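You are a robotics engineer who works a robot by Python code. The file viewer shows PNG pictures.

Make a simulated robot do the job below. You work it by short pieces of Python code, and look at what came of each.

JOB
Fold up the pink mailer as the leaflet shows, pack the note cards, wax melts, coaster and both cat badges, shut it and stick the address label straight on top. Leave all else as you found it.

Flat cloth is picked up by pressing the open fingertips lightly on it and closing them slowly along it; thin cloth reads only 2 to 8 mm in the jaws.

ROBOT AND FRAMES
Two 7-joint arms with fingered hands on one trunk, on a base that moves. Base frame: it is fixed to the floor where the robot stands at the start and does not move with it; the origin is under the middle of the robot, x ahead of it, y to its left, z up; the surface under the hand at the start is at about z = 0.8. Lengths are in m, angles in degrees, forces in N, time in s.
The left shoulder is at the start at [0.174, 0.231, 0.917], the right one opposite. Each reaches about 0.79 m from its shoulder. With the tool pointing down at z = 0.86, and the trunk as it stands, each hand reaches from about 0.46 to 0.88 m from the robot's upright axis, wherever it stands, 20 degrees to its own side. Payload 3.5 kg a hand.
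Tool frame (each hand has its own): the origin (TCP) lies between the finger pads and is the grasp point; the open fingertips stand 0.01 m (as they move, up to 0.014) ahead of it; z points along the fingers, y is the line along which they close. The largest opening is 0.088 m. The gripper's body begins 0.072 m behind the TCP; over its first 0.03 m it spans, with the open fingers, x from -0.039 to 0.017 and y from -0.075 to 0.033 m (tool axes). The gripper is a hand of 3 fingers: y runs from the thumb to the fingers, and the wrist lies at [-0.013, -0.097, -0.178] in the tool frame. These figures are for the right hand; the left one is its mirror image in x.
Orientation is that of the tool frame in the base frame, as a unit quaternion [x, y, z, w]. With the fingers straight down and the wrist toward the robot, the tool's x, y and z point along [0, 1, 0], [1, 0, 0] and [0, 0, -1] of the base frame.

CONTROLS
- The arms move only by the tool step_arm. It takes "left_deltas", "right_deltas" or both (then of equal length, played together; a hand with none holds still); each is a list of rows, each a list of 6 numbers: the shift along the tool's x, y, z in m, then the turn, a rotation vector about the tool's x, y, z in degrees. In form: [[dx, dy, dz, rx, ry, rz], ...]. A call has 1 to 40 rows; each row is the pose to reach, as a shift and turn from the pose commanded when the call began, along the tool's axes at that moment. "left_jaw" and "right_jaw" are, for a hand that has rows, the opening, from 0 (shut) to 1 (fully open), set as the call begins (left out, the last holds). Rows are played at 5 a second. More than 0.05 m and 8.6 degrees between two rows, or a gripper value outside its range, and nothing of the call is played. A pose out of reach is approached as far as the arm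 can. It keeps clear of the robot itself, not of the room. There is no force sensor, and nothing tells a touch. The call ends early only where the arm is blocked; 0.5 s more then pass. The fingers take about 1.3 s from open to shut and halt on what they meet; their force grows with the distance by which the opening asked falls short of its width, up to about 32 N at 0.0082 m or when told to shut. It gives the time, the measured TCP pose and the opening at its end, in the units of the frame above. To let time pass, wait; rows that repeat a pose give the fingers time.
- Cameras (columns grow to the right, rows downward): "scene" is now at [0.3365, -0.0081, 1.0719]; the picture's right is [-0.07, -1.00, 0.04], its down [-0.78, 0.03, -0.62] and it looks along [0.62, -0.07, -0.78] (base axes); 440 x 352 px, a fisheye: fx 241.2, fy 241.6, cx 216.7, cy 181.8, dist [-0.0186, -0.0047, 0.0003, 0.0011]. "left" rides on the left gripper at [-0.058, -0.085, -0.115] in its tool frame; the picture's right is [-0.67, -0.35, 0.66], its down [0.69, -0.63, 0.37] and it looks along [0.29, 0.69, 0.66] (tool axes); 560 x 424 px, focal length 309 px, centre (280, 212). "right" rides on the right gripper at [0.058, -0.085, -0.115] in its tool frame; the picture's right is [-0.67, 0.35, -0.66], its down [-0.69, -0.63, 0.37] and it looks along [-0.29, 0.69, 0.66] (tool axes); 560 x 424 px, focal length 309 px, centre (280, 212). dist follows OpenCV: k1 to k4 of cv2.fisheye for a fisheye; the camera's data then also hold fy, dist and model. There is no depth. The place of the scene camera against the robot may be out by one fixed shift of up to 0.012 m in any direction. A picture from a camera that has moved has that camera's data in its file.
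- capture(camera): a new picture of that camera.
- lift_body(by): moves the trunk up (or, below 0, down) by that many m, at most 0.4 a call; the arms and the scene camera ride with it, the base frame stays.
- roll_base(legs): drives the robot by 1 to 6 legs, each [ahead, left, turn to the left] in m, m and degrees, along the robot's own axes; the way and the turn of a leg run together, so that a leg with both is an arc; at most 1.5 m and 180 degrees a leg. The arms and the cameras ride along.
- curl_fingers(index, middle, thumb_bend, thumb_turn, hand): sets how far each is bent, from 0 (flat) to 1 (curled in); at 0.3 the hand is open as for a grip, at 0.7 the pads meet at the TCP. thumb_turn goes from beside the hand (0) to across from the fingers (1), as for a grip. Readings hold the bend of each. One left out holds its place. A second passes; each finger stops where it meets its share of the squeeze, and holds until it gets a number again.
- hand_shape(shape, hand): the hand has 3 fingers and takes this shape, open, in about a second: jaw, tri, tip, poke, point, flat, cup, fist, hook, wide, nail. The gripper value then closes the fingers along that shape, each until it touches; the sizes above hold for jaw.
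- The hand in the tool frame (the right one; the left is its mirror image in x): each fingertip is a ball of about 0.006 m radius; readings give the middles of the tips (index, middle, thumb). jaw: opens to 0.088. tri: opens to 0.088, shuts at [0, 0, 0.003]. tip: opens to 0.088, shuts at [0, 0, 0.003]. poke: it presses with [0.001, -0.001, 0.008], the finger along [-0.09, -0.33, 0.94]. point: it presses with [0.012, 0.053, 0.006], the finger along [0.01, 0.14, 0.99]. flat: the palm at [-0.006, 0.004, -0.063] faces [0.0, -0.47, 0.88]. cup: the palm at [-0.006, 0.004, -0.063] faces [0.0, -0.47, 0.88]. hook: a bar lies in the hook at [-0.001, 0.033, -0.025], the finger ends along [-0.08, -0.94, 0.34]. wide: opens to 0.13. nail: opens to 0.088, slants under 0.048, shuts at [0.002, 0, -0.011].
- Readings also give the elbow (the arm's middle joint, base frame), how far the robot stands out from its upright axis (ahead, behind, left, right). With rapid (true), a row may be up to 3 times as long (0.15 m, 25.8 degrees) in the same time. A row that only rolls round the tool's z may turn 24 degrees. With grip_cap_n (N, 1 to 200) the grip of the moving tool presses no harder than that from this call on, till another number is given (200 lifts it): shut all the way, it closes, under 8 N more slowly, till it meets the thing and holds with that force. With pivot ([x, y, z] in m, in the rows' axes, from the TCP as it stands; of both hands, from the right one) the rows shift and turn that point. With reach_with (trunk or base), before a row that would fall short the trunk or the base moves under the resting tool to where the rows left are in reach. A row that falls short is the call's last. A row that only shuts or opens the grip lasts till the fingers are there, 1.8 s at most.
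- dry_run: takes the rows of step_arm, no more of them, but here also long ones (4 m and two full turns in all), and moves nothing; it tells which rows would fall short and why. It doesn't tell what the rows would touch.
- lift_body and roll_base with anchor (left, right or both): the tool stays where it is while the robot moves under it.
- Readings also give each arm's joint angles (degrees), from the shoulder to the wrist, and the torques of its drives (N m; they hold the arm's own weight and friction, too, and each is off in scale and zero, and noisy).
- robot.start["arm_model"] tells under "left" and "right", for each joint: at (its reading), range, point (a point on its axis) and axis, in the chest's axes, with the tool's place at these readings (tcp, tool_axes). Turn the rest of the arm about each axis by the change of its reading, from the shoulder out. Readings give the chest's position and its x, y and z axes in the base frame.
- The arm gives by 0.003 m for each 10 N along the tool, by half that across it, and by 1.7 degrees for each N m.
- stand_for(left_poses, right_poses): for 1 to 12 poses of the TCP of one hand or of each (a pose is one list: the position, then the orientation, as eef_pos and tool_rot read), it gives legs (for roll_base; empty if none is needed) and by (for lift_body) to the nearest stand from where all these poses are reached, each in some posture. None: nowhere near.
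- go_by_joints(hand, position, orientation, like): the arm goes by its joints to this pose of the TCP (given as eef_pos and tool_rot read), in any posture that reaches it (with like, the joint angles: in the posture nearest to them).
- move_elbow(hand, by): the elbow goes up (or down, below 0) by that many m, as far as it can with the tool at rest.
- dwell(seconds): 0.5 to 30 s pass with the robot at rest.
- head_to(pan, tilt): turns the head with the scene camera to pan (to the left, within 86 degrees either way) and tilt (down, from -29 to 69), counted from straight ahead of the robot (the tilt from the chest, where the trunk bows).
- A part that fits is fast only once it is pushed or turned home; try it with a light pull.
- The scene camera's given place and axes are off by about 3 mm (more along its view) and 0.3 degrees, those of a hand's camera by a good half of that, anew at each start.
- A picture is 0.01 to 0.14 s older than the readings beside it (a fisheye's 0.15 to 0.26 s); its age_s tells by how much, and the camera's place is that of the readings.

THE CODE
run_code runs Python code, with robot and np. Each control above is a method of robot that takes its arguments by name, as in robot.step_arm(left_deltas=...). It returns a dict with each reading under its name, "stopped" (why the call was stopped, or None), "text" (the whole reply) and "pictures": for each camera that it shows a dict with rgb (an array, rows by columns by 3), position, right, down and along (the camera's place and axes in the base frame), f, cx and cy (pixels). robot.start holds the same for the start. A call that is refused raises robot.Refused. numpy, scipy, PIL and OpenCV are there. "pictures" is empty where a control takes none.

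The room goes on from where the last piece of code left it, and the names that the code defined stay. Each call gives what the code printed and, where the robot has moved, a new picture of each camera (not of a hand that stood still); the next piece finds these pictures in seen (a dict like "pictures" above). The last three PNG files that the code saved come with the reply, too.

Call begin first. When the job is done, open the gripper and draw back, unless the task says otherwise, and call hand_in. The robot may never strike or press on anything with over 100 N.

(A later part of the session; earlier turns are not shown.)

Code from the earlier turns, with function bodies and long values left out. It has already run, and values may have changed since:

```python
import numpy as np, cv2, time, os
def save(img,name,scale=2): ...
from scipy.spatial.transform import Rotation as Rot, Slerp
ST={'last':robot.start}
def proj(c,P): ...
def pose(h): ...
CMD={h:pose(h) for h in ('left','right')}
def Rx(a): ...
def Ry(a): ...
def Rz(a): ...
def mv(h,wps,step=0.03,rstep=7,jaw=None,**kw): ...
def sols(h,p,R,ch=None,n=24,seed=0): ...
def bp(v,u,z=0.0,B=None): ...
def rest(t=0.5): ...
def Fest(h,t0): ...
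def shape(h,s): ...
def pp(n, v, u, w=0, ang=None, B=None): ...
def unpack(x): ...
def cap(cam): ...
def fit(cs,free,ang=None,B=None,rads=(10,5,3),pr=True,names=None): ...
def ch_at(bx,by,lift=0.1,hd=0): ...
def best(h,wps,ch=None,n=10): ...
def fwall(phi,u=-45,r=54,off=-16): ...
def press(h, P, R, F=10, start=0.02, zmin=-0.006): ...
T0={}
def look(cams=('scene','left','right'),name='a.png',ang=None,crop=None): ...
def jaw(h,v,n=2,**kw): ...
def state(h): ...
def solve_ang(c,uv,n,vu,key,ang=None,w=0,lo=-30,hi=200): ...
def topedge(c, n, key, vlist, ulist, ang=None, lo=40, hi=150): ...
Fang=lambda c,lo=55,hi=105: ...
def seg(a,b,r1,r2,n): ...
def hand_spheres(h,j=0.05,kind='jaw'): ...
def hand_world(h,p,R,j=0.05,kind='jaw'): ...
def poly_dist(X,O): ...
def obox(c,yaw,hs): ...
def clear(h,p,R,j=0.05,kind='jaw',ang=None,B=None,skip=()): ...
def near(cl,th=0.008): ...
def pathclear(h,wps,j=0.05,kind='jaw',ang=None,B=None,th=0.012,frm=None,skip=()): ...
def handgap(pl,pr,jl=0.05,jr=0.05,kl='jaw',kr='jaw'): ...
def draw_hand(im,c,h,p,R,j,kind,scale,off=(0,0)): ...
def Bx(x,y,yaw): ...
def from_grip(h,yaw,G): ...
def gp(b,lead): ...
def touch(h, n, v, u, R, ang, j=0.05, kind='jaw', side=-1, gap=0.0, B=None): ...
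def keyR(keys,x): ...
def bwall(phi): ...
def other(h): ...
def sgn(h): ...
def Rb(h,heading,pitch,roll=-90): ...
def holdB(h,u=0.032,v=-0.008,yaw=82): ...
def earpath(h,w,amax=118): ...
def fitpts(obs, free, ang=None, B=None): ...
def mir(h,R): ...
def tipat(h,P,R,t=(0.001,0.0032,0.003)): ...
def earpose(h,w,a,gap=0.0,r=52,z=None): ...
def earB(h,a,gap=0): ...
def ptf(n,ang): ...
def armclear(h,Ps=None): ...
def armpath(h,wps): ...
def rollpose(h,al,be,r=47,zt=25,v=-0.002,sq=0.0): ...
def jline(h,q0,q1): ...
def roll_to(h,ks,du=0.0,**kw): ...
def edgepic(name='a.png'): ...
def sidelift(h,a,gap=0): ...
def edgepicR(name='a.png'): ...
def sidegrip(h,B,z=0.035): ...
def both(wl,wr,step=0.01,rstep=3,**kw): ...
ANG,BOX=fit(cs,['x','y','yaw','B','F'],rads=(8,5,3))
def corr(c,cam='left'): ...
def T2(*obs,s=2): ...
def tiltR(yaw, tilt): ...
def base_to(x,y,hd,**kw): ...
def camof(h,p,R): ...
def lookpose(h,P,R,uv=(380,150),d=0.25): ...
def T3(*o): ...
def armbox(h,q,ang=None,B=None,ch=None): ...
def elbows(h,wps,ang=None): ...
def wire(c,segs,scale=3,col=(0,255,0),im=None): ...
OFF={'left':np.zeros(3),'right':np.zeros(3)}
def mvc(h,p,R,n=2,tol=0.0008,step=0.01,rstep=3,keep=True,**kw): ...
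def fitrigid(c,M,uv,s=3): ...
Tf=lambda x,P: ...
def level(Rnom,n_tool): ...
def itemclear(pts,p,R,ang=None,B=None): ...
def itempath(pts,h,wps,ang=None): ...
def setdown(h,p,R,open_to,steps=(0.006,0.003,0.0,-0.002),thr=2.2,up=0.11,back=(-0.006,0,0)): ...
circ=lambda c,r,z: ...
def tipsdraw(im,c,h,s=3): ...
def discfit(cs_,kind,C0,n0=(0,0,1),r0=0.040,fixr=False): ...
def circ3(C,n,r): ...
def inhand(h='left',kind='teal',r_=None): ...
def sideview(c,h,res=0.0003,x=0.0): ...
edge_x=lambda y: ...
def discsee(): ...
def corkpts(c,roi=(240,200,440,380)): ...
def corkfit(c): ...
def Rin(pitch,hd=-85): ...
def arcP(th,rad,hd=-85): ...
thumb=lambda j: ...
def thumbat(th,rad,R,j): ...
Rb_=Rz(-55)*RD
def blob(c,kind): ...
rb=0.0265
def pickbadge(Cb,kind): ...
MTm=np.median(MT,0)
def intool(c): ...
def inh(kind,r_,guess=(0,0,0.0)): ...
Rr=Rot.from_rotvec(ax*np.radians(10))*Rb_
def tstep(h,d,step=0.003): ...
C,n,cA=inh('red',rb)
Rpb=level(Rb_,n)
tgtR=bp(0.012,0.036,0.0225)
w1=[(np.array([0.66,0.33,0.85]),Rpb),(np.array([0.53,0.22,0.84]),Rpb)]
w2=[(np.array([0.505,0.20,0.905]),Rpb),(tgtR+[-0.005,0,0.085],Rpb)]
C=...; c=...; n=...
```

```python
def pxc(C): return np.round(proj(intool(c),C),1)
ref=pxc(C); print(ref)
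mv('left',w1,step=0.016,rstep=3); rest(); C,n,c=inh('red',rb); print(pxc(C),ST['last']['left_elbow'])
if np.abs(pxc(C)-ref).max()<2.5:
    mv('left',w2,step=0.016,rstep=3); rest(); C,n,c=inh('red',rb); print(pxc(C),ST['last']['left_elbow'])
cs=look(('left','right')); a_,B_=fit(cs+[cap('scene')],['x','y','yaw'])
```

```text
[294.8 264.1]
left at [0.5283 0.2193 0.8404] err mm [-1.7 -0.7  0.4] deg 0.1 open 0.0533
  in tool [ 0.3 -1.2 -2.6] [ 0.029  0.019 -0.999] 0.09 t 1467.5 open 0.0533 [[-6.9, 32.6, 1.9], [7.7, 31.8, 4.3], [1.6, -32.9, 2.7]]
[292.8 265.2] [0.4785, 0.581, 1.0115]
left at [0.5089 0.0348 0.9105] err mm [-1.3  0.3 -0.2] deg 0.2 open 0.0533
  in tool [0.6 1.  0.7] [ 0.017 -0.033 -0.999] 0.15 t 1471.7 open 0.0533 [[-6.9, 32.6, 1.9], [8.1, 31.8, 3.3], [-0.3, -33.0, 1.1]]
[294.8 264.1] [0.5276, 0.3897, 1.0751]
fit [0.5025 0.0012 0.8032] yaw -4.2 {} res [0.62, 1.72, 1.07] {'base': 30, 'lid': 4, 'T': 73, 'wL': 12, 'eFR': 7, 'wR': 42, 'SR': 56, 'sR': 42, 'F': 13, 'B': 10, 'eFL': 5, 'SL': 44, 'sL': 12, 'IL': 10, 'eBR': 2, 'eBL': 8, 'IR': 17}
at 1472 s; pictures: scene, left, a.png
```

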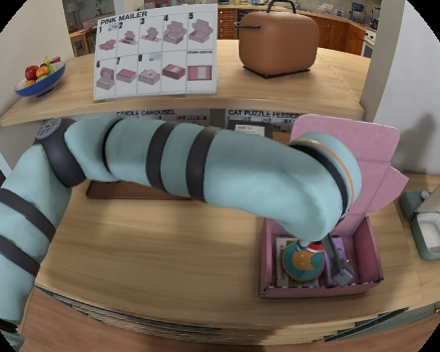

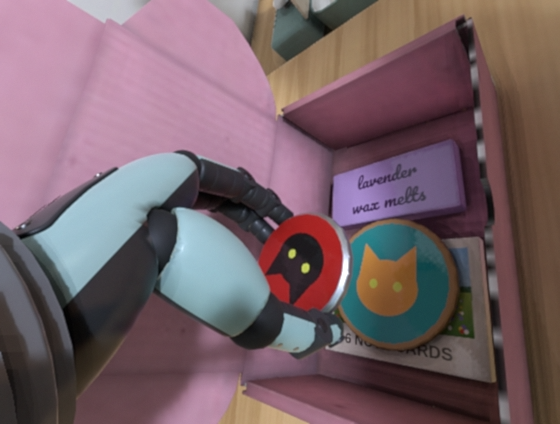

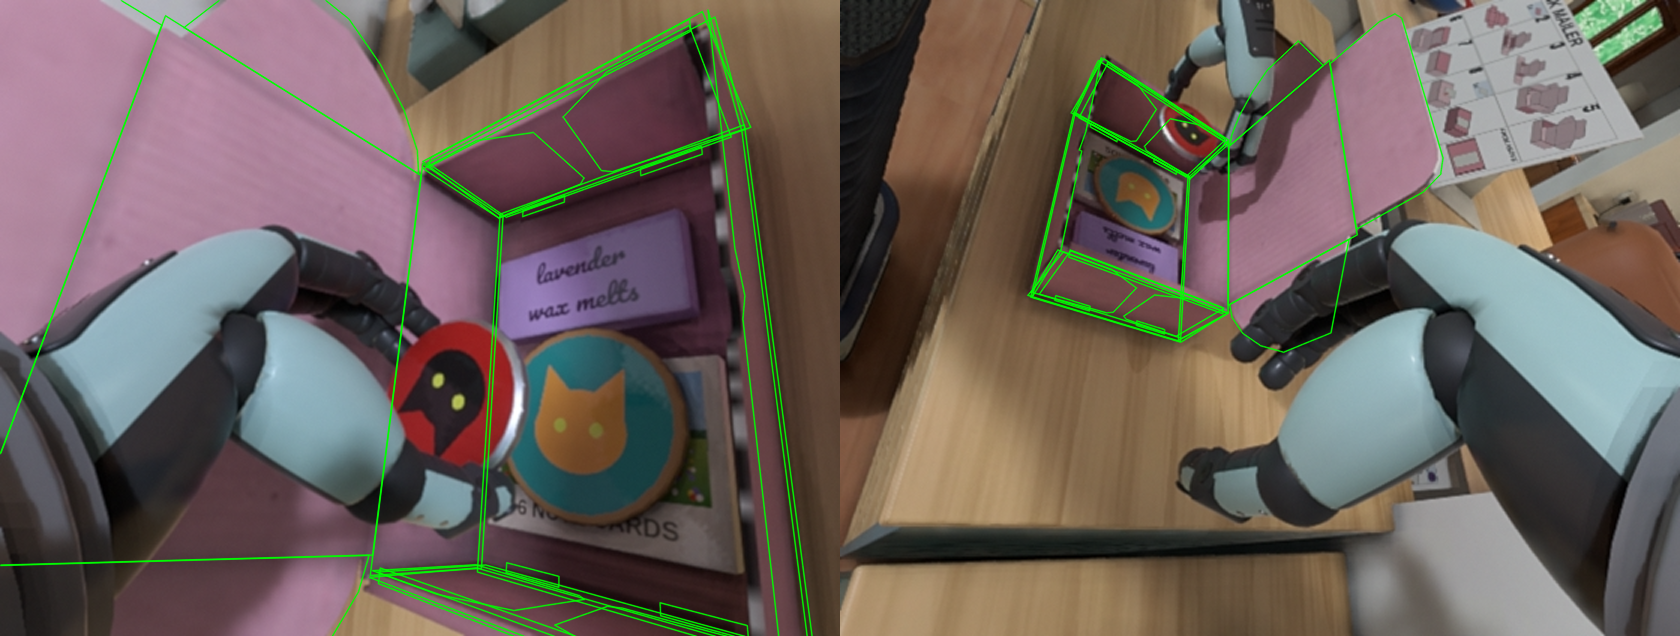

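```python
BOX={'o':np.array([0.5015,0.0008,0.8032]),'yaw':-4.3}
setdown('left',bp(0.010,0.035,0.0215),Rpb,0.76,steps=(0.004,0.001,-0.001,-0.003),thr=2.0,up=0.10); cs=look(('left','right'))
```

```text
left at [0.5133 0.0355 0.8364] err [-0.8  0.5 -0.3] off [ 0.4  1.5 -0.1] deg 0.1
0.004 F [ 0.  -0.2 -0.5] [[25.0, 6.0, 23.5], [36.1, 16.1, 23.3], [-11.5, 60.8, 26.3]] 0.0533
0.001 F [1.8 0.1 5.7] [[24.0, 6.1, 22.0], [35.2, 16.2, 21.8], [-12.5, 62.4, 23.7]] 0.0533
0.0666 [[28.7, 1.8, 20.4], [40.6, 11.0, 20.8], [-15.2, 67.4, 24.0]]
left at [0.5088 0.036  0.9248] err mm [ 0.3 -0.4 -1.6] deg 0.2 open 0.0667
at 1485 s; pictures: scene, left, a.png
```

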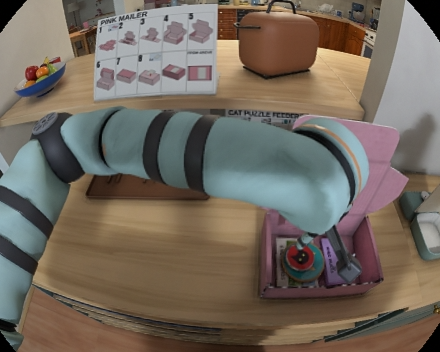

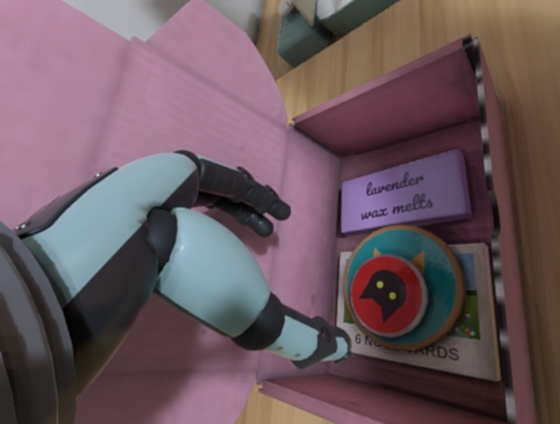

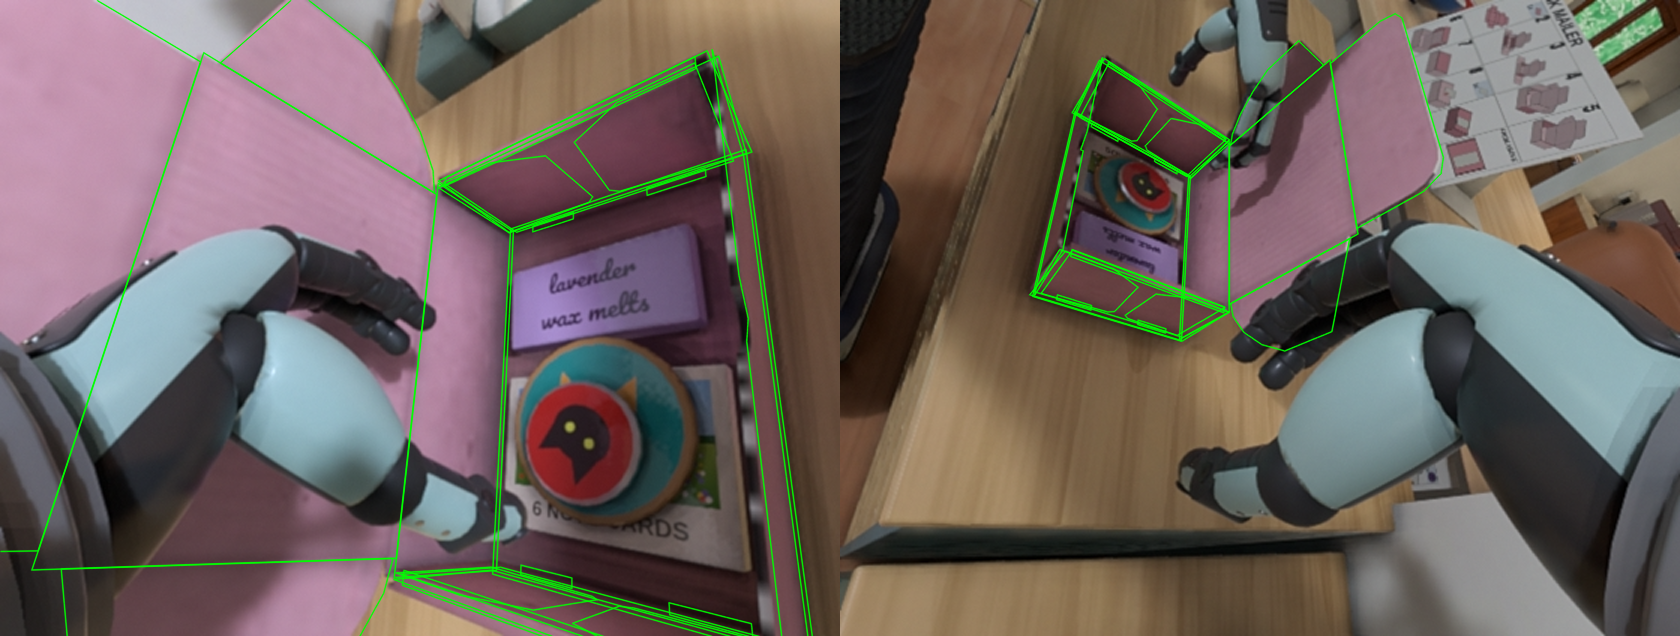

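```python
YEL=np.array([0.7375,0.2802,0.8172]); py=np.array([YEL[0],YEL[1],0.8156])
w=[(np.array([0.505,0.20,0.925]),Rb_),(np.array([0.60,0.30,0.90]),Rb_),(py+[0,0,0.045],Rb_)]
pathclear('left',w+[(py,Rb_)],j=0.78,th=0.03,skip=('tray','table')); elbows('left',w+[(py,Rb_)])
mv('left',w,step=0.025,rstep=6,quiet=True); shape('left','tri'); jaw('left',0.78,n=4,grip_cap_n=12)
def yel():
    C,n,c=inh('yellow',0.0262,(0,0,pose('left')[0][2]-0.8172)); zt=pose('left')[0][2]-0.8172; o=MTm[:3]; C2=o+(C-o)*(zt-o[2])/(C[2]-o[2]); print('   by height',np.round(C2*1000,1),pxc(C)); return (C+C2)/2,c
OFF['left']=np.zeros(3); mvc('left',py+[0,0,0.015],Rb_,n=1); C,_=yel()
tstep('left',np.r_[C[:2],0.009]); T0['left']=ST['last']['left_joint torques']; C,_=yel()
for i in range(2):
    tstep('left',np.r_[C[0],C[1]+0.0005,min(C[2]+0.0017,0.008)]); C,cA=yel(); print(Fest('left',T0['left']),pose('left')[0])
    if abs(C[0])<0.0007 and abs(C[1])<0.0015 and abs(C[2]+0.0017)<0.001: break
save(cA['rgb'][130:400,200:450],'a.png',4)
```

```text
left n=52 middle/lid:29@0
left elbow zmin 0.966 end [0.48 0.56 0.97] margin 8 err 0.000 [ 72.  49. -47.  83.  97. -71.  11.] ('tray', 101) ('T', 96)
left tri [0.3, 0.3, 0.34, 0.98] [[-0.0068, 0.0489, 0.0022], [0.0078, 0.0509, 0.0033], [0.0007, -0.0495, 0.0006]]
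left at [0.7375 0.28   0.832 ] err [ 0.  -0.2  1.4] off [-0.5 -1.   1.2] deg 0.3
  in tool [14.4 21.7 32.8] [ 0.223 -0.082 -0.971] 0.27 t 1495.2 open 0.0687 [[-7.6, 40.0, 4.0], [8.2, 39.9, 2.7], [0.9, -40.4, 1.8]]
   by height [ 5.9  8.5 14.8] [299.  266.4]
  in tool [ 1.7 -4.9  6.8] [ 0.084 -0.025 -0.996] 0.13 t 1497.6 open 0.0687 [[-7.6, 40.0, 4.0], [8.2, 39.9, 2.7], [0.9, -40.4, 1.8]]
   by height [ 0.7 -6.4  4.5] [305.2 277.2]
  in tool [ 0.1  0.4 -1.1] [ 0.066 -0.028 -0.997] 0.15 t 1499.4 open 0.0687 [[-7.6, 40.0, 4.0], [8.2, 39.9, 2.7], [0.9, -40.4, 1.8]]
   by height [-0.2 -0.  -1.7] [293.6 263.3]
[ 0.2  0.1 -0.1] [0.7521 0.2783 0.8155]
at 1499 s; pictures: scene, left, a.png
```

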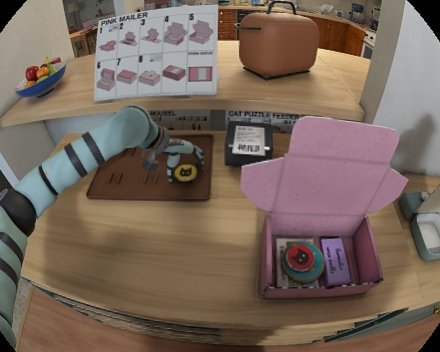

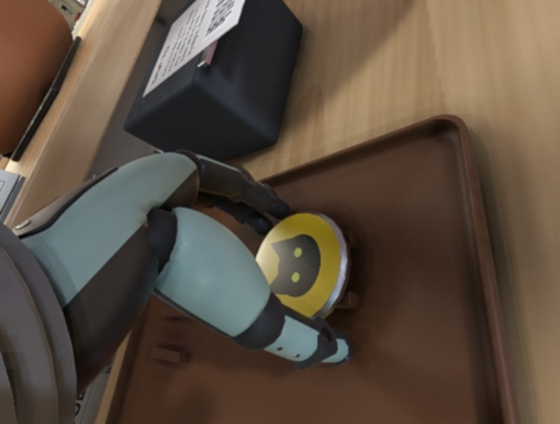

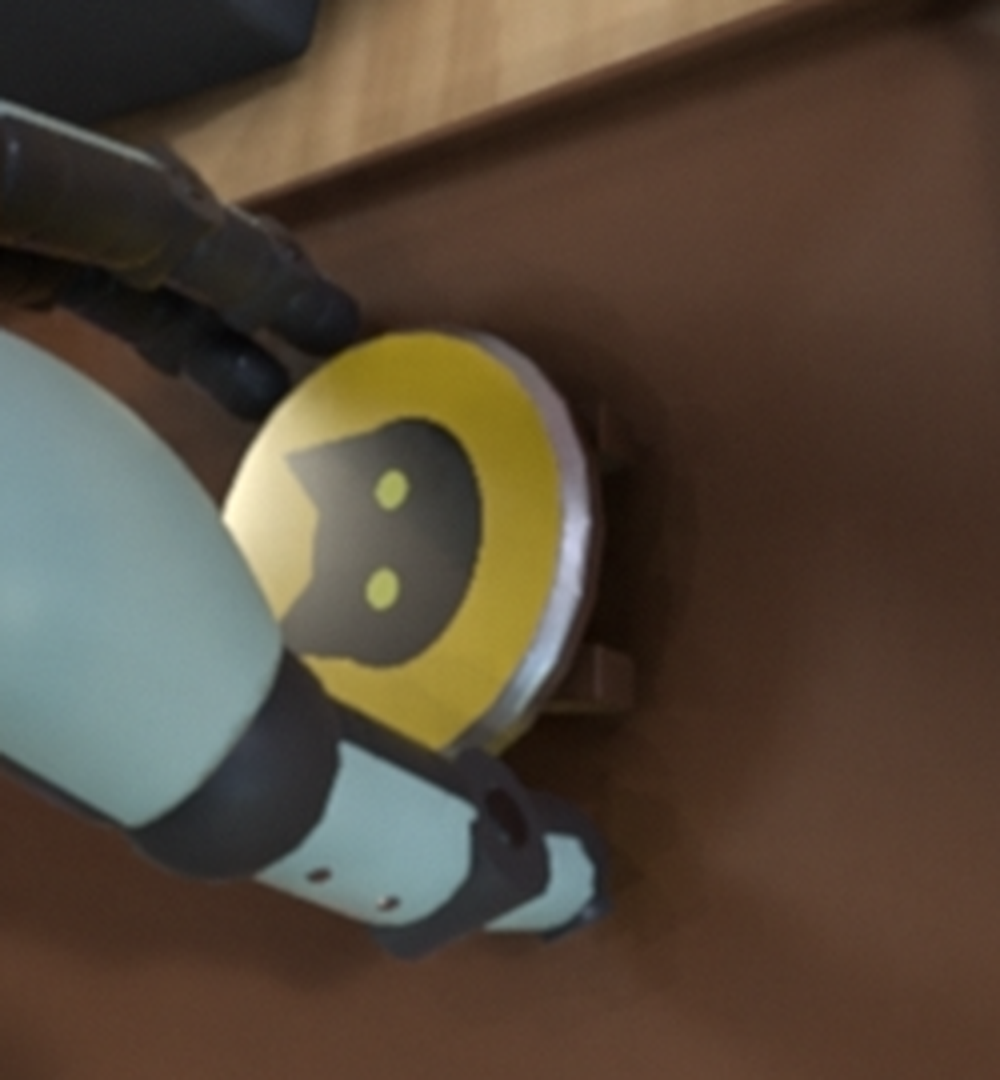

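```python
jaw('left',0.69,n=3,grip_cap_n=3); C,cA=yel()
if abs(C[0])<0.0015:
    jaw('left',0.60,n=4,grip_cap_n=3); C,cA=yel()
    mv('left',(CMD['left'][0]+[0,0,0.005],Rb_),step=0.0015,quiet=True); rest(); C,n,c=inh('yellow',0.0262); print(pxc(C))
    rest(2.5); C,n,c=inh('yellow',0.0262); print(pxc(C))
save(np.hstack([cA['rgb'][130:400,200:450],c['rgb'][130:400,200:450]]),'a.png',3.5)
```

```text
in tool [0.7 2.1 1.2] [ 0.072 -0.046 -0.996] 0.13 t 1501.0 open 0.0618 [[-6.3, 36.8, 4.0], [7.6, 36.9, 3.1], [-0.1, -36.6, 2.9]]
   by height [-0.7 -0.1 -1.7] [294.4 262.8]
  in tool [2.4 9.7 9.7] [ 0.129 -0.087 -0.988] 0.20 t 1502.7 open 0.0536 [[-6.6, 33.7, 3.5], [8.2, 31.9, 2.9], [0.0, -32.6, 3.1]]
   by height [-3.   0.9 -1.7] [296.8 258.3]
  in tool [2.3 8.6 7.6] [ 0.098 -0.088 -0.991] 0.16 t 1504.4 open 0.0536 [[-6.6, 33.7, 3.5], [8.2, 31.9, 2.9], [0.0, -32.6, 3.1]]
[295.3 258.7]
  in tool [2.1 9.8 9.7] [ 0.142 -0.092 -0.986] 0.19 t 1506.9 open 0.0535 [[-6.6, 33.7, 3.5], [8.2, 31.9, 2.9], [-1.3, -32.6, 3.1]]
[297.1 257.8]
at 1507 s; pictures: scene, left, a.png
```

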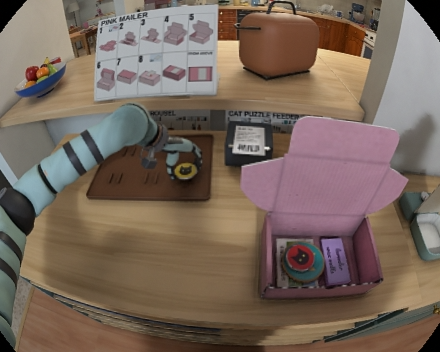

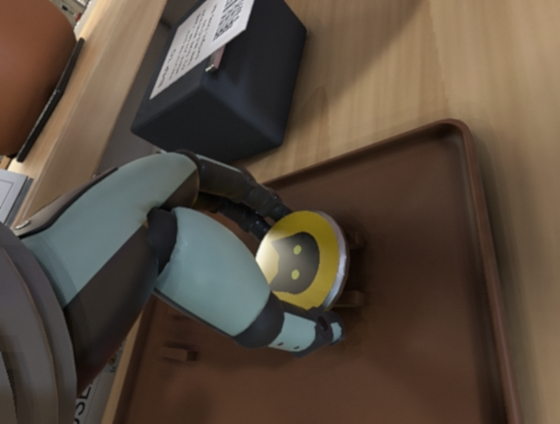

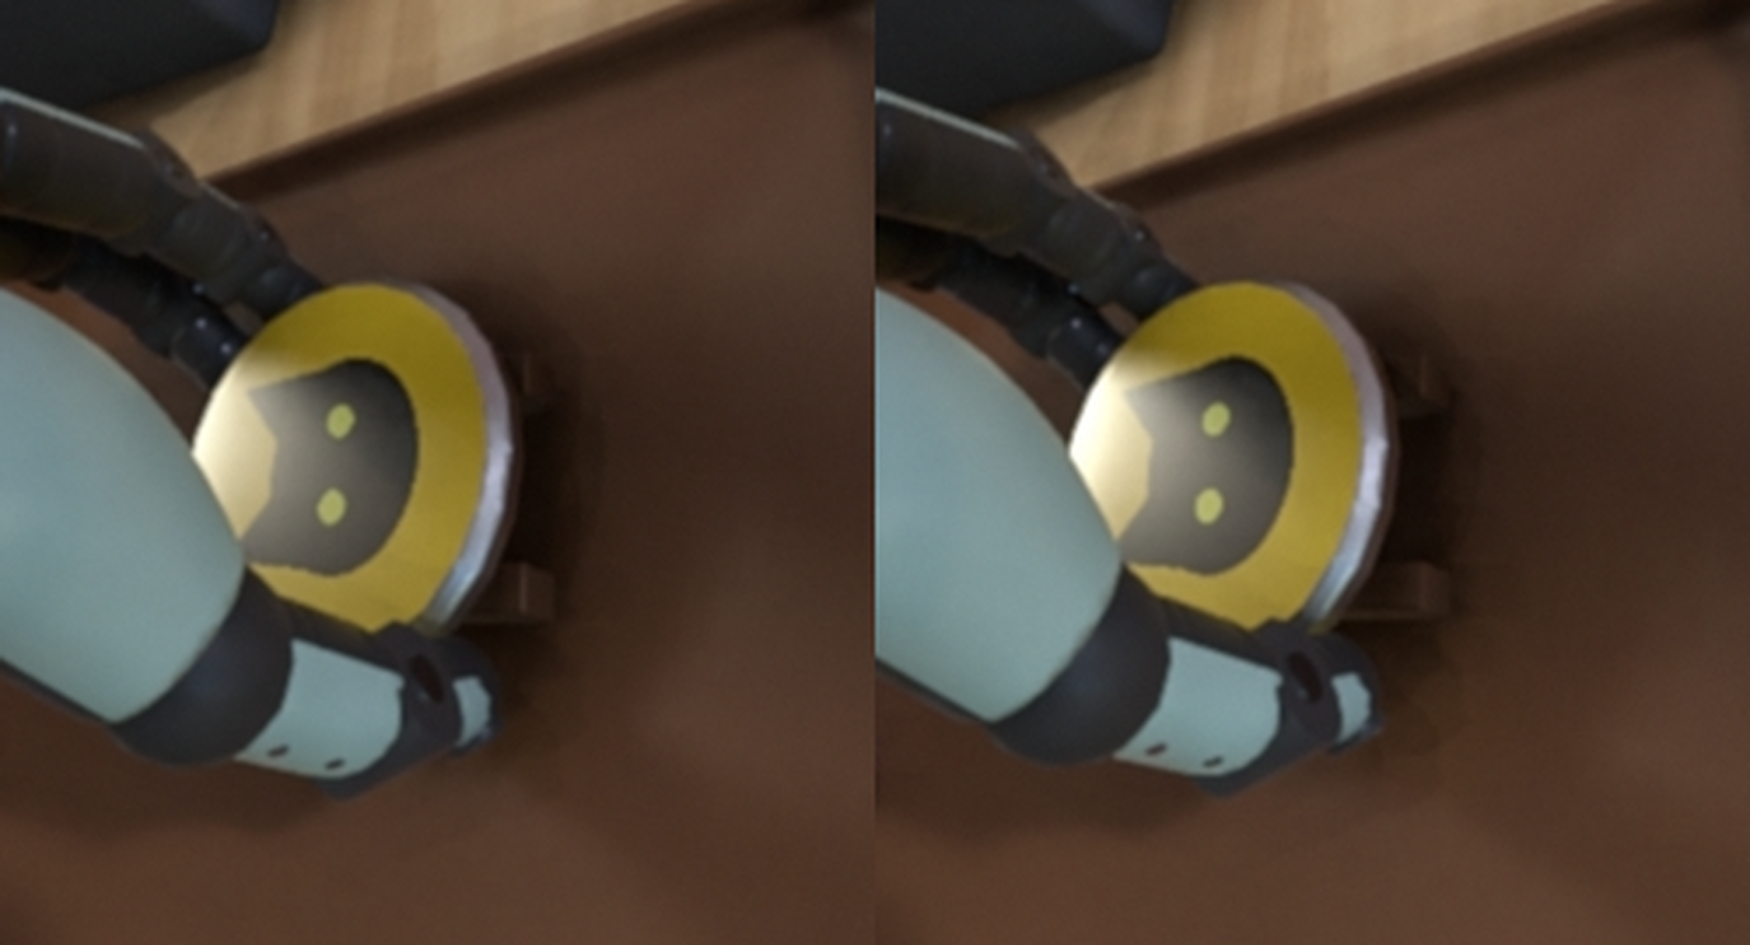

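```python
tgtY=bp(0.010,-0.040,0.0215)
w1=[(CMD['left'][0]+[0,0,0.02],Rb_),(np.array([0.64,0.26,0.845]),Rb_),(np.array([0.53,0.21,0.84]),Rb_)]
w2=[(np.array([0.505,0.19,0.905]),Rb_),(tgtY+[-0.005,0,0.085],Rb_)]
pathclear('left',w1+w2+[(tgtY,Rb_)],j=0.62,th=0.02,skip=('tray',)); elbows('left',w1+w2+[(tgtY,Rb_)])
mv('left',w1,step=0.014,rstep=3); rest(); C,n,c2=inh('yellow',0.0262); print(pxc(C))
save(np.hstack([c['rgb'][130:400,200:450],c2['rgb'][130:400,200:450]]),'a.png',3.5)
```

```text
left n=67 indextip/base:12@66 middletip/base:12@66 index/IR:13@64 index/sR:13@64 thumbtip/base:13@66 indextip/table:15@66 middletip/table:15@66 thumbtip/table:16@66 middle/B:17@66 index/eBR:17@65 middle/lid:19@64 index/SR:19@64 indextip/sL:20@39 indextip/SL:20@39
left elbow zmin 0.977 end [0.51 0.33 1.  ] margin 9 err 0.000 [ 95.  11. -73.  92.  72. -81.  77.] ('tray', 107) ('wL', 51)
left at [0.5301 0.2105 0.8411] err mm [0.1 0.5 1.1] deg 0.0 open 0.0535
  in tool [0.5 3.6 0.9] [ 0.055 -0.039 -0.998] 0.11 t 1511.9 open 0.0535 [[-6.6, 33.7, 3.5], [8.2, 31.9, 2.9], [-0.3, -33.5, 2.4]]
[293.2 260.1]
at 1512 s; pictures: scene, left, a.png
```

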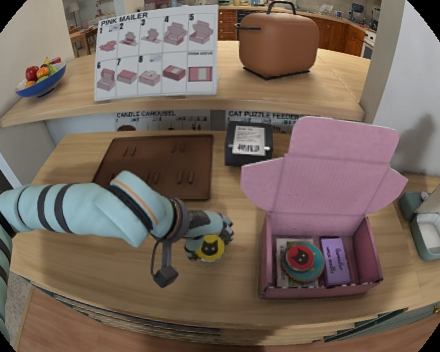

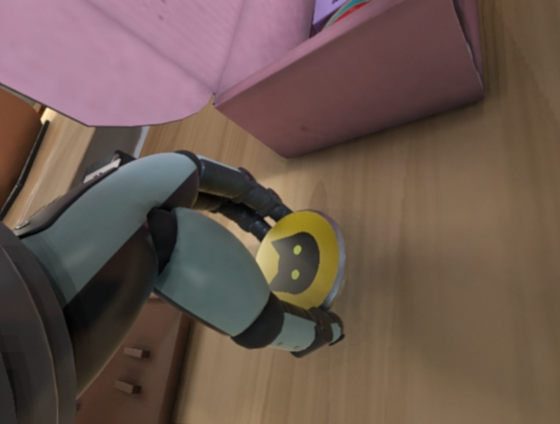

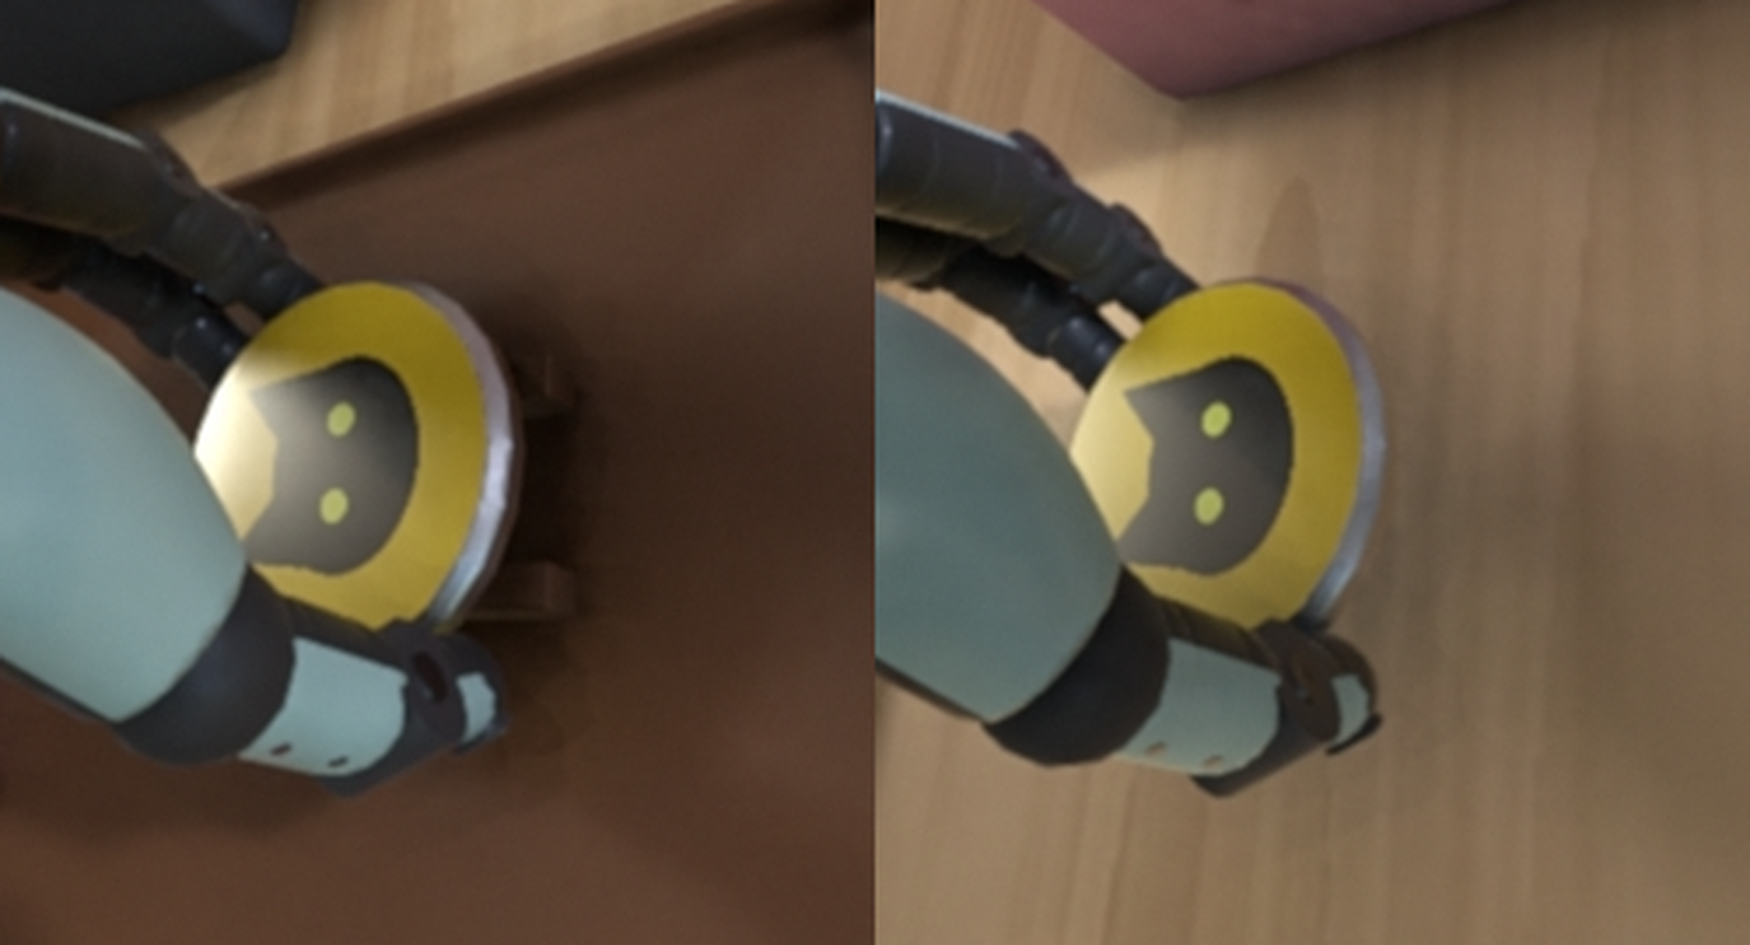

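```python
mv('left',w2,step=0.016,rstep=3); r=rest(); print(r['left_opening'])
setdown('left',bp(0.010,-0.041,0.0225),Rb_,0.75,steps=(0.004,0.002,0.0,-0.002),thr=2.0,up=0.10)
mv('left',[(bp(-0.005,0.04,0.125),Rb_)],step=0.02,quiet=True); rest(); cs=look(('left','right')); save(cs[0]['rgb'],'b.png',2.5)
```

```text
left at [ 0.5028 -0.0382  0.9103] err mm [-0.7  1.6  0.6] deg 0.1 open 0.0535
0.0535
left at [ 0.5066 -0.041   0.8375] err [-1.8 -0.2 -0.2] off [-1.  -1.1  0.1] deg 0.2
0.004 F [-0.4  2.5  0.6] [[26.2, -71.3, 22.6], [36.8, -61.1, 23.7], [-11.6, -15.9, 22.7]] 0.0534
0.002 F [-0.6  1.6  0.9] [[25.4, -71.6, 19.6], [36.0, -61.3, 20.6], [-12.2, -15.3, 19.7]] 0.0535
0.0 F [-0.3  1.   4.4] [[26.0, -72.1, 19.3], [36.6, -61.9, 20.3], [-11.5, -15.9, 19.2]] 0.0534
0.0656 [[28.5, -76.1, 18.9], [40.7, -65.5, 19.1], [-14.6, -10.4, 21.5]]
left at [ 0.5019 -0.0438  0.9278] err mm [ 0.5 -1.9  1.2] deg 0.1 open 0.0664
at 1533 s; pictures: scene, left, a.png, b.png
```

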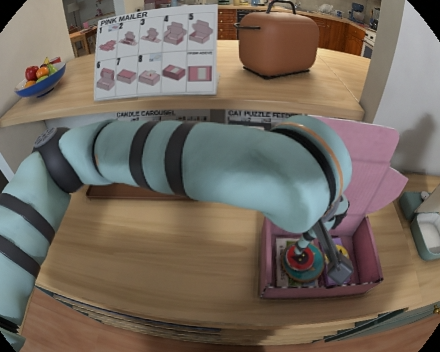

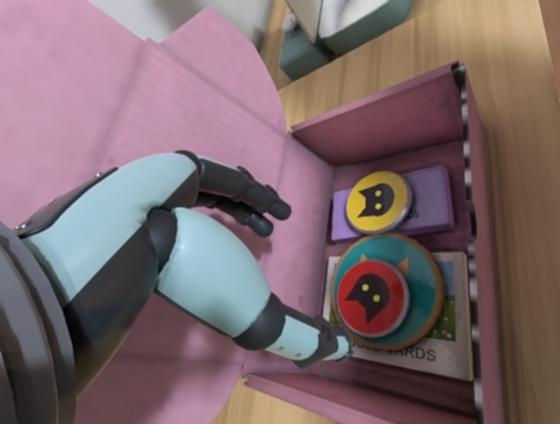

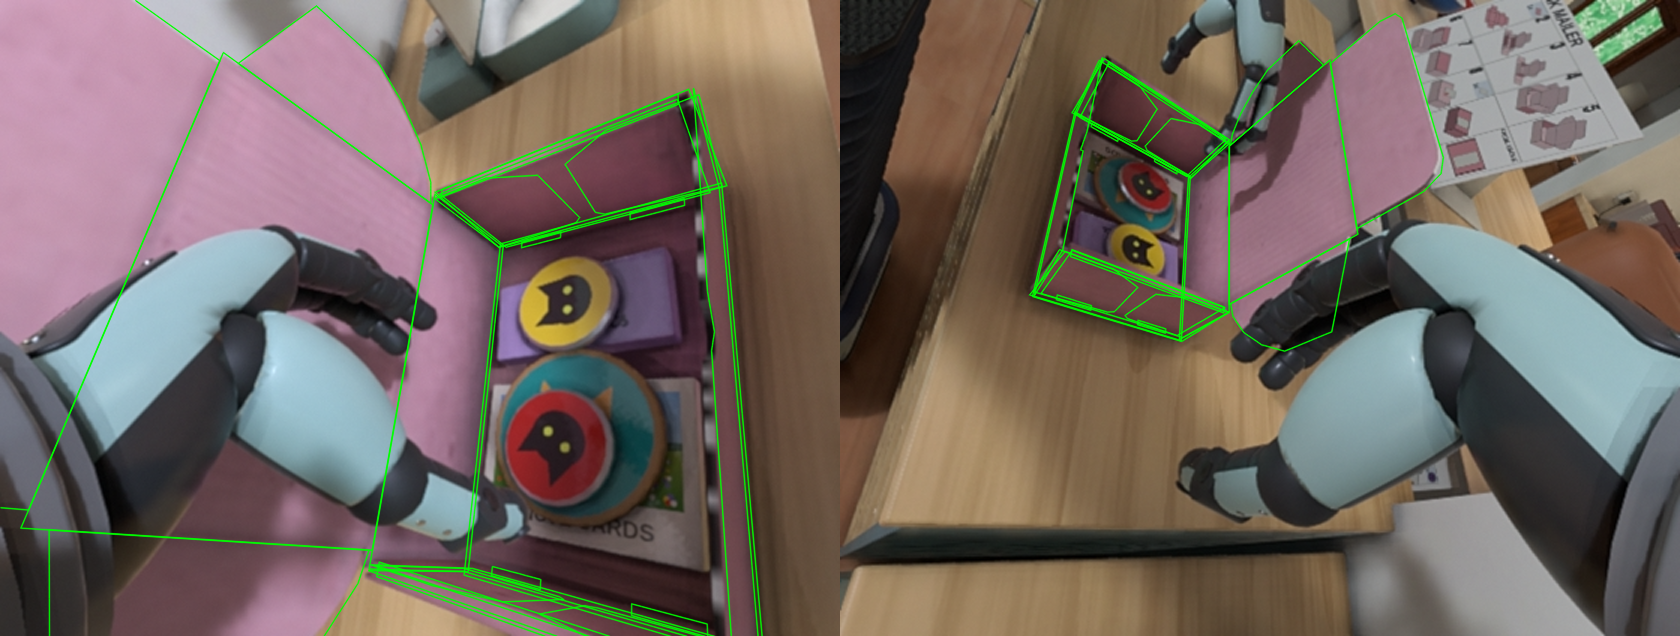

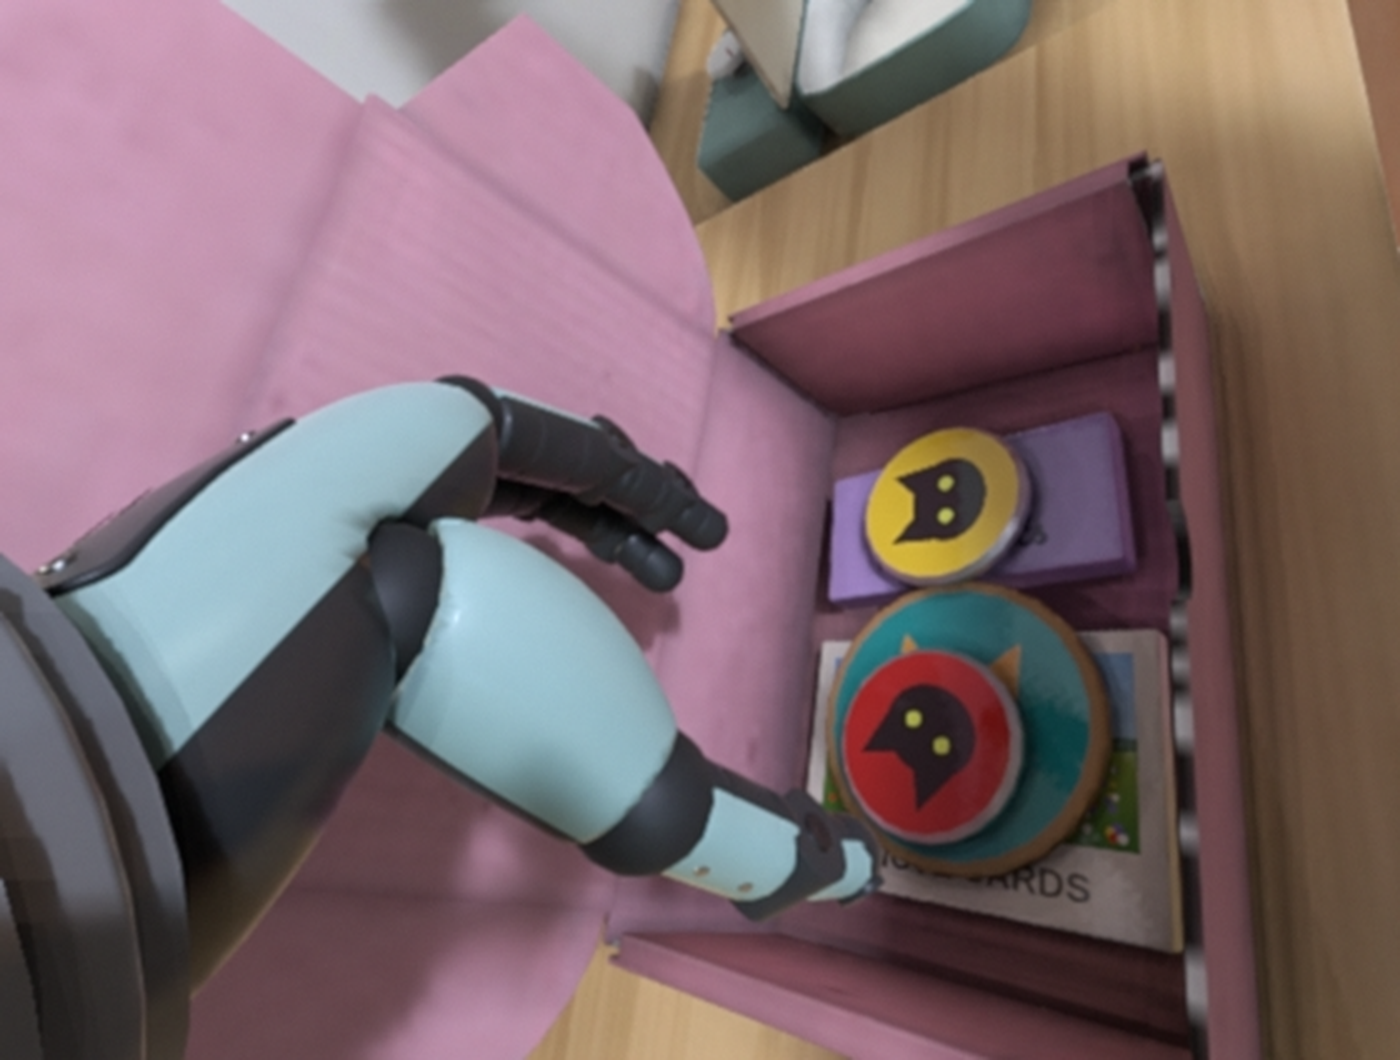

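```python
mv('left',[(np.array([0.49,0.20,0.95]),Rb_),(np.array([0.52,0.36,1.0]),Rb_)],step=0.025,quiet=True)
def wingframe(h,th,ang=None,B=None):
    # origin on the hinge (inner face) at flat v=0; axes r (outward), n (inner side), up (along the hinge)
    a=dict(ANG if ang is None else ang); w='wL' if h=='left' else 'wR'; a[w]=th; s=1 if h=='left' else -1
    O=pp(w,0,s*98,0,a,B); return O,(pp(w,0,s*198,0,a,B)-O)/0.1,(pp(w,0,s*98,100,a,B)-O)/0.1,(pp(w,100,s*98,0,a,B)-O)/0.1,a
def wrench(h,th,beta,rmid=0.041,vv=0.228,nmid=-0.0035,lean=0,ang=None,B=None):
    O,er,en,eu,a=wingframe(h,th,ang,B); b=np.radians(beta)
    y=-np.cos(b)*er+np.sin(b)*en; z=-eu; x=np.cross(y,z); R=Rot.from_matrix(np.c_[x,y,z])*Rx(lean)
    return O+eu*vv+er*rmid+en*nmid-R.apply([0,0,0.003]),R,a
ANG.update(wL=0,wR=0,T=0)
for h in ('left',):
    for th,beta,j in ((0,55,0.3),(0,40,0.27),(30,36,0.27),(60,36,0.27),(90,36,0.27),(100,30,0.27),(105,26,0.27)):
        p,R,a=wrench(h,th,beta,nmid=0.0); print(th,beta,np.round(p,3),'yaw %.0f'%np.degrees(np.arctan2(R.apply([0,1,0])[1],R.apply([0,1,0])[0])),near(clear(h,p,R,j,'jaw',a),0.012))
for bx,lift in ((-0.03,0.11),(0.0,0.2),(-0.05,0.2),(0.05,0.2)):
    ch=ch_at(bx,0.04,lift,-4.3)
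    for h in ('left','right'):
        path=[wrench(h,0,55,vv=0.30)[:2]]+[wrench(h,th,be)[:2] for th,be in ((0,55),(0,36),(35,36),(70,36),(105,28))]+[wrench(h,80,55,vv=0.30)[:2]]
        print(bx,lift,h,[(round(o[0]),o[1].astype(int).tolist(),o[2].astype(int).tolist(),o[3]) for o in best(h,path,ch,n=12)[:3]])
```

```text
0 55 [0.59  0.134 0.963] yaw -149 middletip/wL:5 thumbtip/wL:7 thumb/wL:7 middle/wL:11
0 40 [0.59  0.134 0.963] yaw -134 middletip/wL:-1 thumbtip/wL:2 thumb/wL:3 middle/wL:4 middle/lid:8 indextip/wL:9 palm/T:10 middle/T:10
30 36 [0.57  0.129 0.965] yaw -100 middletip/wL:-3 thumbtip/wL:2 thumb/wL:2 middle/wL:2 middle/lid:6 middle/T:6 palm/T:8 indextip/wL:9 middletip/lid:12
60 36 [0.554 0.114 0.966] yaw -70 middletip/wL:-3 thumbtip/wL:2 thumb/wL:2 middle/wL:2 middle/lid:3 middle/T:4 palm/T:7 indextip/wL:9 middletip/lid:12
90 36 [0.548 0.094 0.966] yaw -40 middle/lid:-3 middletip/wL:-3 middle/T:-2 thumbtip/wL:2 thumb/wL:2 middle/wL:2 palm/T:4 index/lid:6 index/T:8 indextip/wL:9 middletip/lid:10
100 30 [0.548 0.087 0.966] yaw -24 middle/lid:-6 middletip/wL:-5 middle/T:-5 middle/wL:-1 index/lid:-1 thumbtip/wL:-0 thumb/wL:-0 index/T:1 palm/T:4 indextip/wL:7 middletip/lid:8 index/wL:11
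105 26 [0.549 0.083 0.966] yaw -15 middle/lid:-7 middletip/wL:-6 middle/T:-6 index/lid:-4 middle/wL:-3 index/T:-2 thumb/wL:-1 thumbtip/wL:-1 palm/T:4 indextip/wL:6 middletip/lid:8 index/wL:10 indextip/lid:11
-0.03 0.11 left []
-0.03 0.11 right []
0.0 0.2 left []
0.0 0.2 right []
-0.05 0.2 left []
-0.05 0.2 right []
0.05 0.2 left []
0.05 0.2 right []
at 1536 s; pictures: scene, left
```

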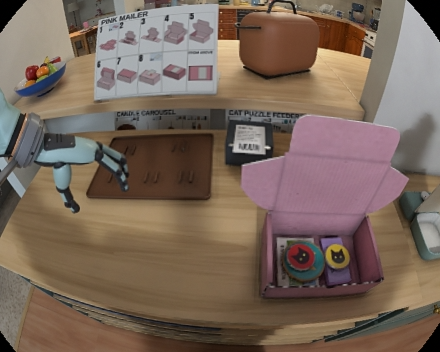

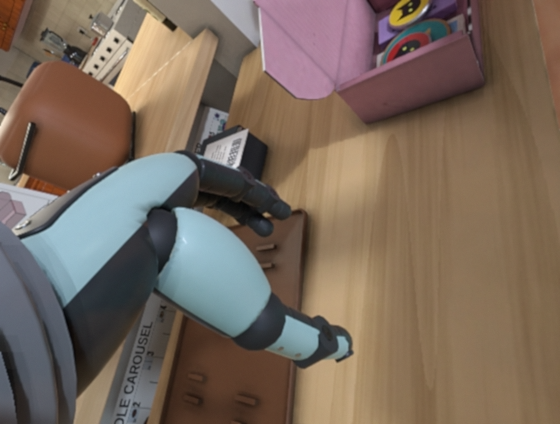

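```python
def wrench(h,th,beta,rmid=0.041,vv=0.228,nmid=-0.001,lean=20,ang=None,B=None):
    O,er,en,eu,a=wingframe(h,th,ang,B); b=np.radians(beta); l=np.radians(lean)
    er2=np.cos(l)*er-np.sin(l)*eu; eu2=np.sin(l)*er+np.cos(l)*eu
    y=-np.cos(b)*er2+np.sin(b)*en; z=-eu2; x=np.cross(y,z); R=Rot.from_matrix(np.c_[x,y,z])
    return O+eu*vv+er*rmid+en*nmid-R.apply([0,0,0.003]),R,a
for th,beta,j in ((0,52,0.3),(0,36,0.3),(60,36,0.3),(100,30,0.3),(105,24,0.3)):
    p,R,a=wrench('left',th,beta); print(th,beta,np.round(p,3),np.round(p+R.apply([0.013,-0.097,-0.178]),2),near(clear('left',p,R,j,'jaw',a),0.012))
for bx,lift in ((0.0,0.2),(0.05,0.2),(0.05,0.1)):
    ch=ch_at(bx,0.04,lift,-4.3)
    for th,be,vv in ((0,52,0.29),(0,52,0.228),(50,36,0.228),(105,28,0.228)):
        p,R,_=wrench('left',th,be,vv=vv); print(bx,lift,th,vv,[(np.round(q).astype(int).tolist(),round(m)) for q,m,e in sols('left',p,R,ch,n=14)[:4]])
```

```text
0 52 [0.591 0.134 0.963] [0.69 0.23 1.11] middletip/wL:3 thumbtip/wL:7 thumb/wL:7 middle/wL:9 indextip/wL:11
0 36 [0.591 0.134 0.963] [0.68 0.26 1.1 ] middletip/wL:-3 middle/wL:2 thumb/wL:3 thumbtip/wL:3 indextip/wL:8
60 36 [0.554 0.116 0.966] [0.5  0.24 1.11] middletip/wL:-3 middle/wL:2 thumb/wL:3 thumbtip/wL:3 indextip/wL:8
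100 30 [0.547 0.088 0.966] [0.42 0.13 1.12] middletip/wL:-5 middle/wL:-1 thumb/wL:1 thumbtip/wL:2 middle/lid:6 indextip/wL:7 middle/T:7 index/wL:11 middletip/lid:11 index/lid:12
105 24 [0.547 0.084 0.966] [0.41 0.11 1.12] middletip/wL:-7 middle/wL:-4 thumb/wL:-0 thumbtip/wL:-0 indextip/wL:5 middle/lid:6 middle/T:6 index/lid:8 index/wL:8 index/T:9 middletip/lid:11
0.0 0.2 0 0.29 []
0.0 0.2 0 0.228 []
0.0 0.2 50 0.228 [([50, 42, -21, 96, 108, -83, -15], 48), ([60, 57, -42, 96, -98, 62, 124], 48), ([94, 68, -93, 97, -48, 31, 110], 47), ([121, 58, -135, 96, -143, -28, -111], 12)]
0.0 0.2 105 0.228 [([48, 20, -26, 115, 48, -119, 68], 29), ([86, 52, -76, 117, 62, -91, 103], 27), ([124, 47, -122, 116, -157, 62, -90], 7)]
0.05 0.2 0 0.29 [([99, 46, -92, 51, -63, 122, 17], 42), ([111, 42, -121, 50, -138, -119, -93], 26), ([114, 40, -133, 50, -30, 120, 1], 14)]
0.05 0.2 0 0.228 [([92, 44, -89, 52, -64, 116, 17], 48), ([82, 42, -64, 52, -89, 125, 20], 39), ([106, 40, -125, 52, -141, -112, -102], 22)]
0.05 0.2 50 0.228 [([48, 53, -28, 109, -113, 71, 130], 35), ([47, 51, -26, 109, 106, -74, -10], 35), ([100, 73, -102, 110, -47, 21, 117], 34), ([124, 64, -135, 109, -141, -19, -120], 12)]
0.05 0.2 105 0.228 [([38, 3, -19, 125, 38, -129, 57], 19), ([85, 53, -76, 127, 65, -101, 113], 17), ([129, 45, -125, 127, -161, 69, -82], 3)]
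0.05 0.1 0 0.29 [([117, 58, -89, 65, -60, 123, 29], 41), ([100, 53, -52, 64, -90, 136, 35], 28), ([132, 55, -118, 64, -139, -120, -80], 25)]
0.05 0.1 0 0.228 [([109, 59, -85, 71, -61, 115, 32], 49), ([129, 55, -124, 71, -143, -110, -93], 21)]
0.05 0.1 50 0.228 [([61, 53, -11, 118, -119, 94, 136], 26), ([64, 62, -19, 118, 118, -81, 7], 26), ([124, 86, -101, 120, -57, 33, 132], 24), ([-38, 137, 58, 111, -31, 31, 113], 10)]
0.05 0.1 105 0.228 [([143, 62, -108, 134, -143, 80, -106], 10), ([113, 62, -74, 135, 90, -106, 118], 9)]
at 1536 s; pictures: none, as the robot has not moved
```

```python
def wr(h,th,beta,**k): return wrench(h,th,beta,**{'nmid':0.002,**k})[:2]
def thumbpush(h,th,R,j=0.3,r=0.054,vv=0.222):
    O,er,en,eu,a=wingframe(h,th); return O+eu*vv+er*r-en*0.009-R.apply([0,-(0.006+0.044*j),0.002]),R
def wpath(h):
    R75=wr(h,75,30)[1]
    return [wr(h,0,40,vv=0.295),wr(h,0,40),wr(h,0,36),wr(h,35,30),wr(h,75,30),thumbpush(h,90,R75),thumbpush(h,105,R75)]
for bx,lift in ((0.03,0.2),(0.03,0.1),(0.06,0.2),(0.06,0.3),(0.03,0.15)):
    ch=ch_at(bx,0.0008+(0.5015-bx)*0.075,min(lift,0.2),-4.3)
    if lift>0.2: ch=(ch[0]+[-0.015,0,lift-0.2],(Rz(-4.3)*Ry(4)).as_matrix())
    print(bx,lift,[(round(o[0]),o[1].astype(int).tolist(),o[2].astype(int).tolist(),o[3]) for o in best('left',wpath('left'),ch,n=14)[:3]])
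print(ST['last']['left_joint angles'],ST['last']['right_joint angles'],ST['last']['chest position'],ST['last']['trunk travel left (down, up)'])
```

```text
0.03 0.2 [(14, [97, 46, -88, 48, -61, 118, 29], [110, 63, -110, 121, 41, -35, 85], 1), (13, [109, 43, -121, 47, -137, -115, -86], [91, 65, -86, 121, -149, 46, -136], 1), (12, [88, 44, -63, 47, -84, 125, 32], [111, 63, -111, 121, 40, -35, 86], 1)]
0.03 0.1 []
0.06 0.2 [(15, [94, 53, -82, 63, -60, 109, 39], [107, 66, -106, 128, 41, -42, 87], 7), (13, [84, 51, -61, 63, -78, 116, 43], [108, 66, -108, 128, 40, -41, 89], 7), (10, [114, 49, -124, 63, -142, -104, -93], [85, 67, -80, 128, -154, 53, -138], 9)]
0.06 0.3 [(26, [81, 43, -84, 52, -63, 108, 29], [84, 57, -103, 118, 23, -41, 91], 7), (8, [62, 29, -24, 51, 156, -140, -48], [24, 24, -24, 116, 54, -81, 20], 80)]
0.03 0.15 [(6, [121, 50, -121, 57, -138, -114, -82], [113, 71, -98, 127, -141, 43, -131], 3), (5, [105, 54, -85, 57, -59, 117, 36], [124, 69, -111, 126, 54, -36, 79], 3)]
[71.4, 95.3, -28.2, 134.1, 128.0, -76.1, 34.9] [46.0, 145.7, -46.1, 107.9, -28.7, 80.5, 73.6] [0.1491, 0.1934, 1.0544] [-0.139, 0.315]
at 1536 s; pictures: none, as the robot has not moved
```

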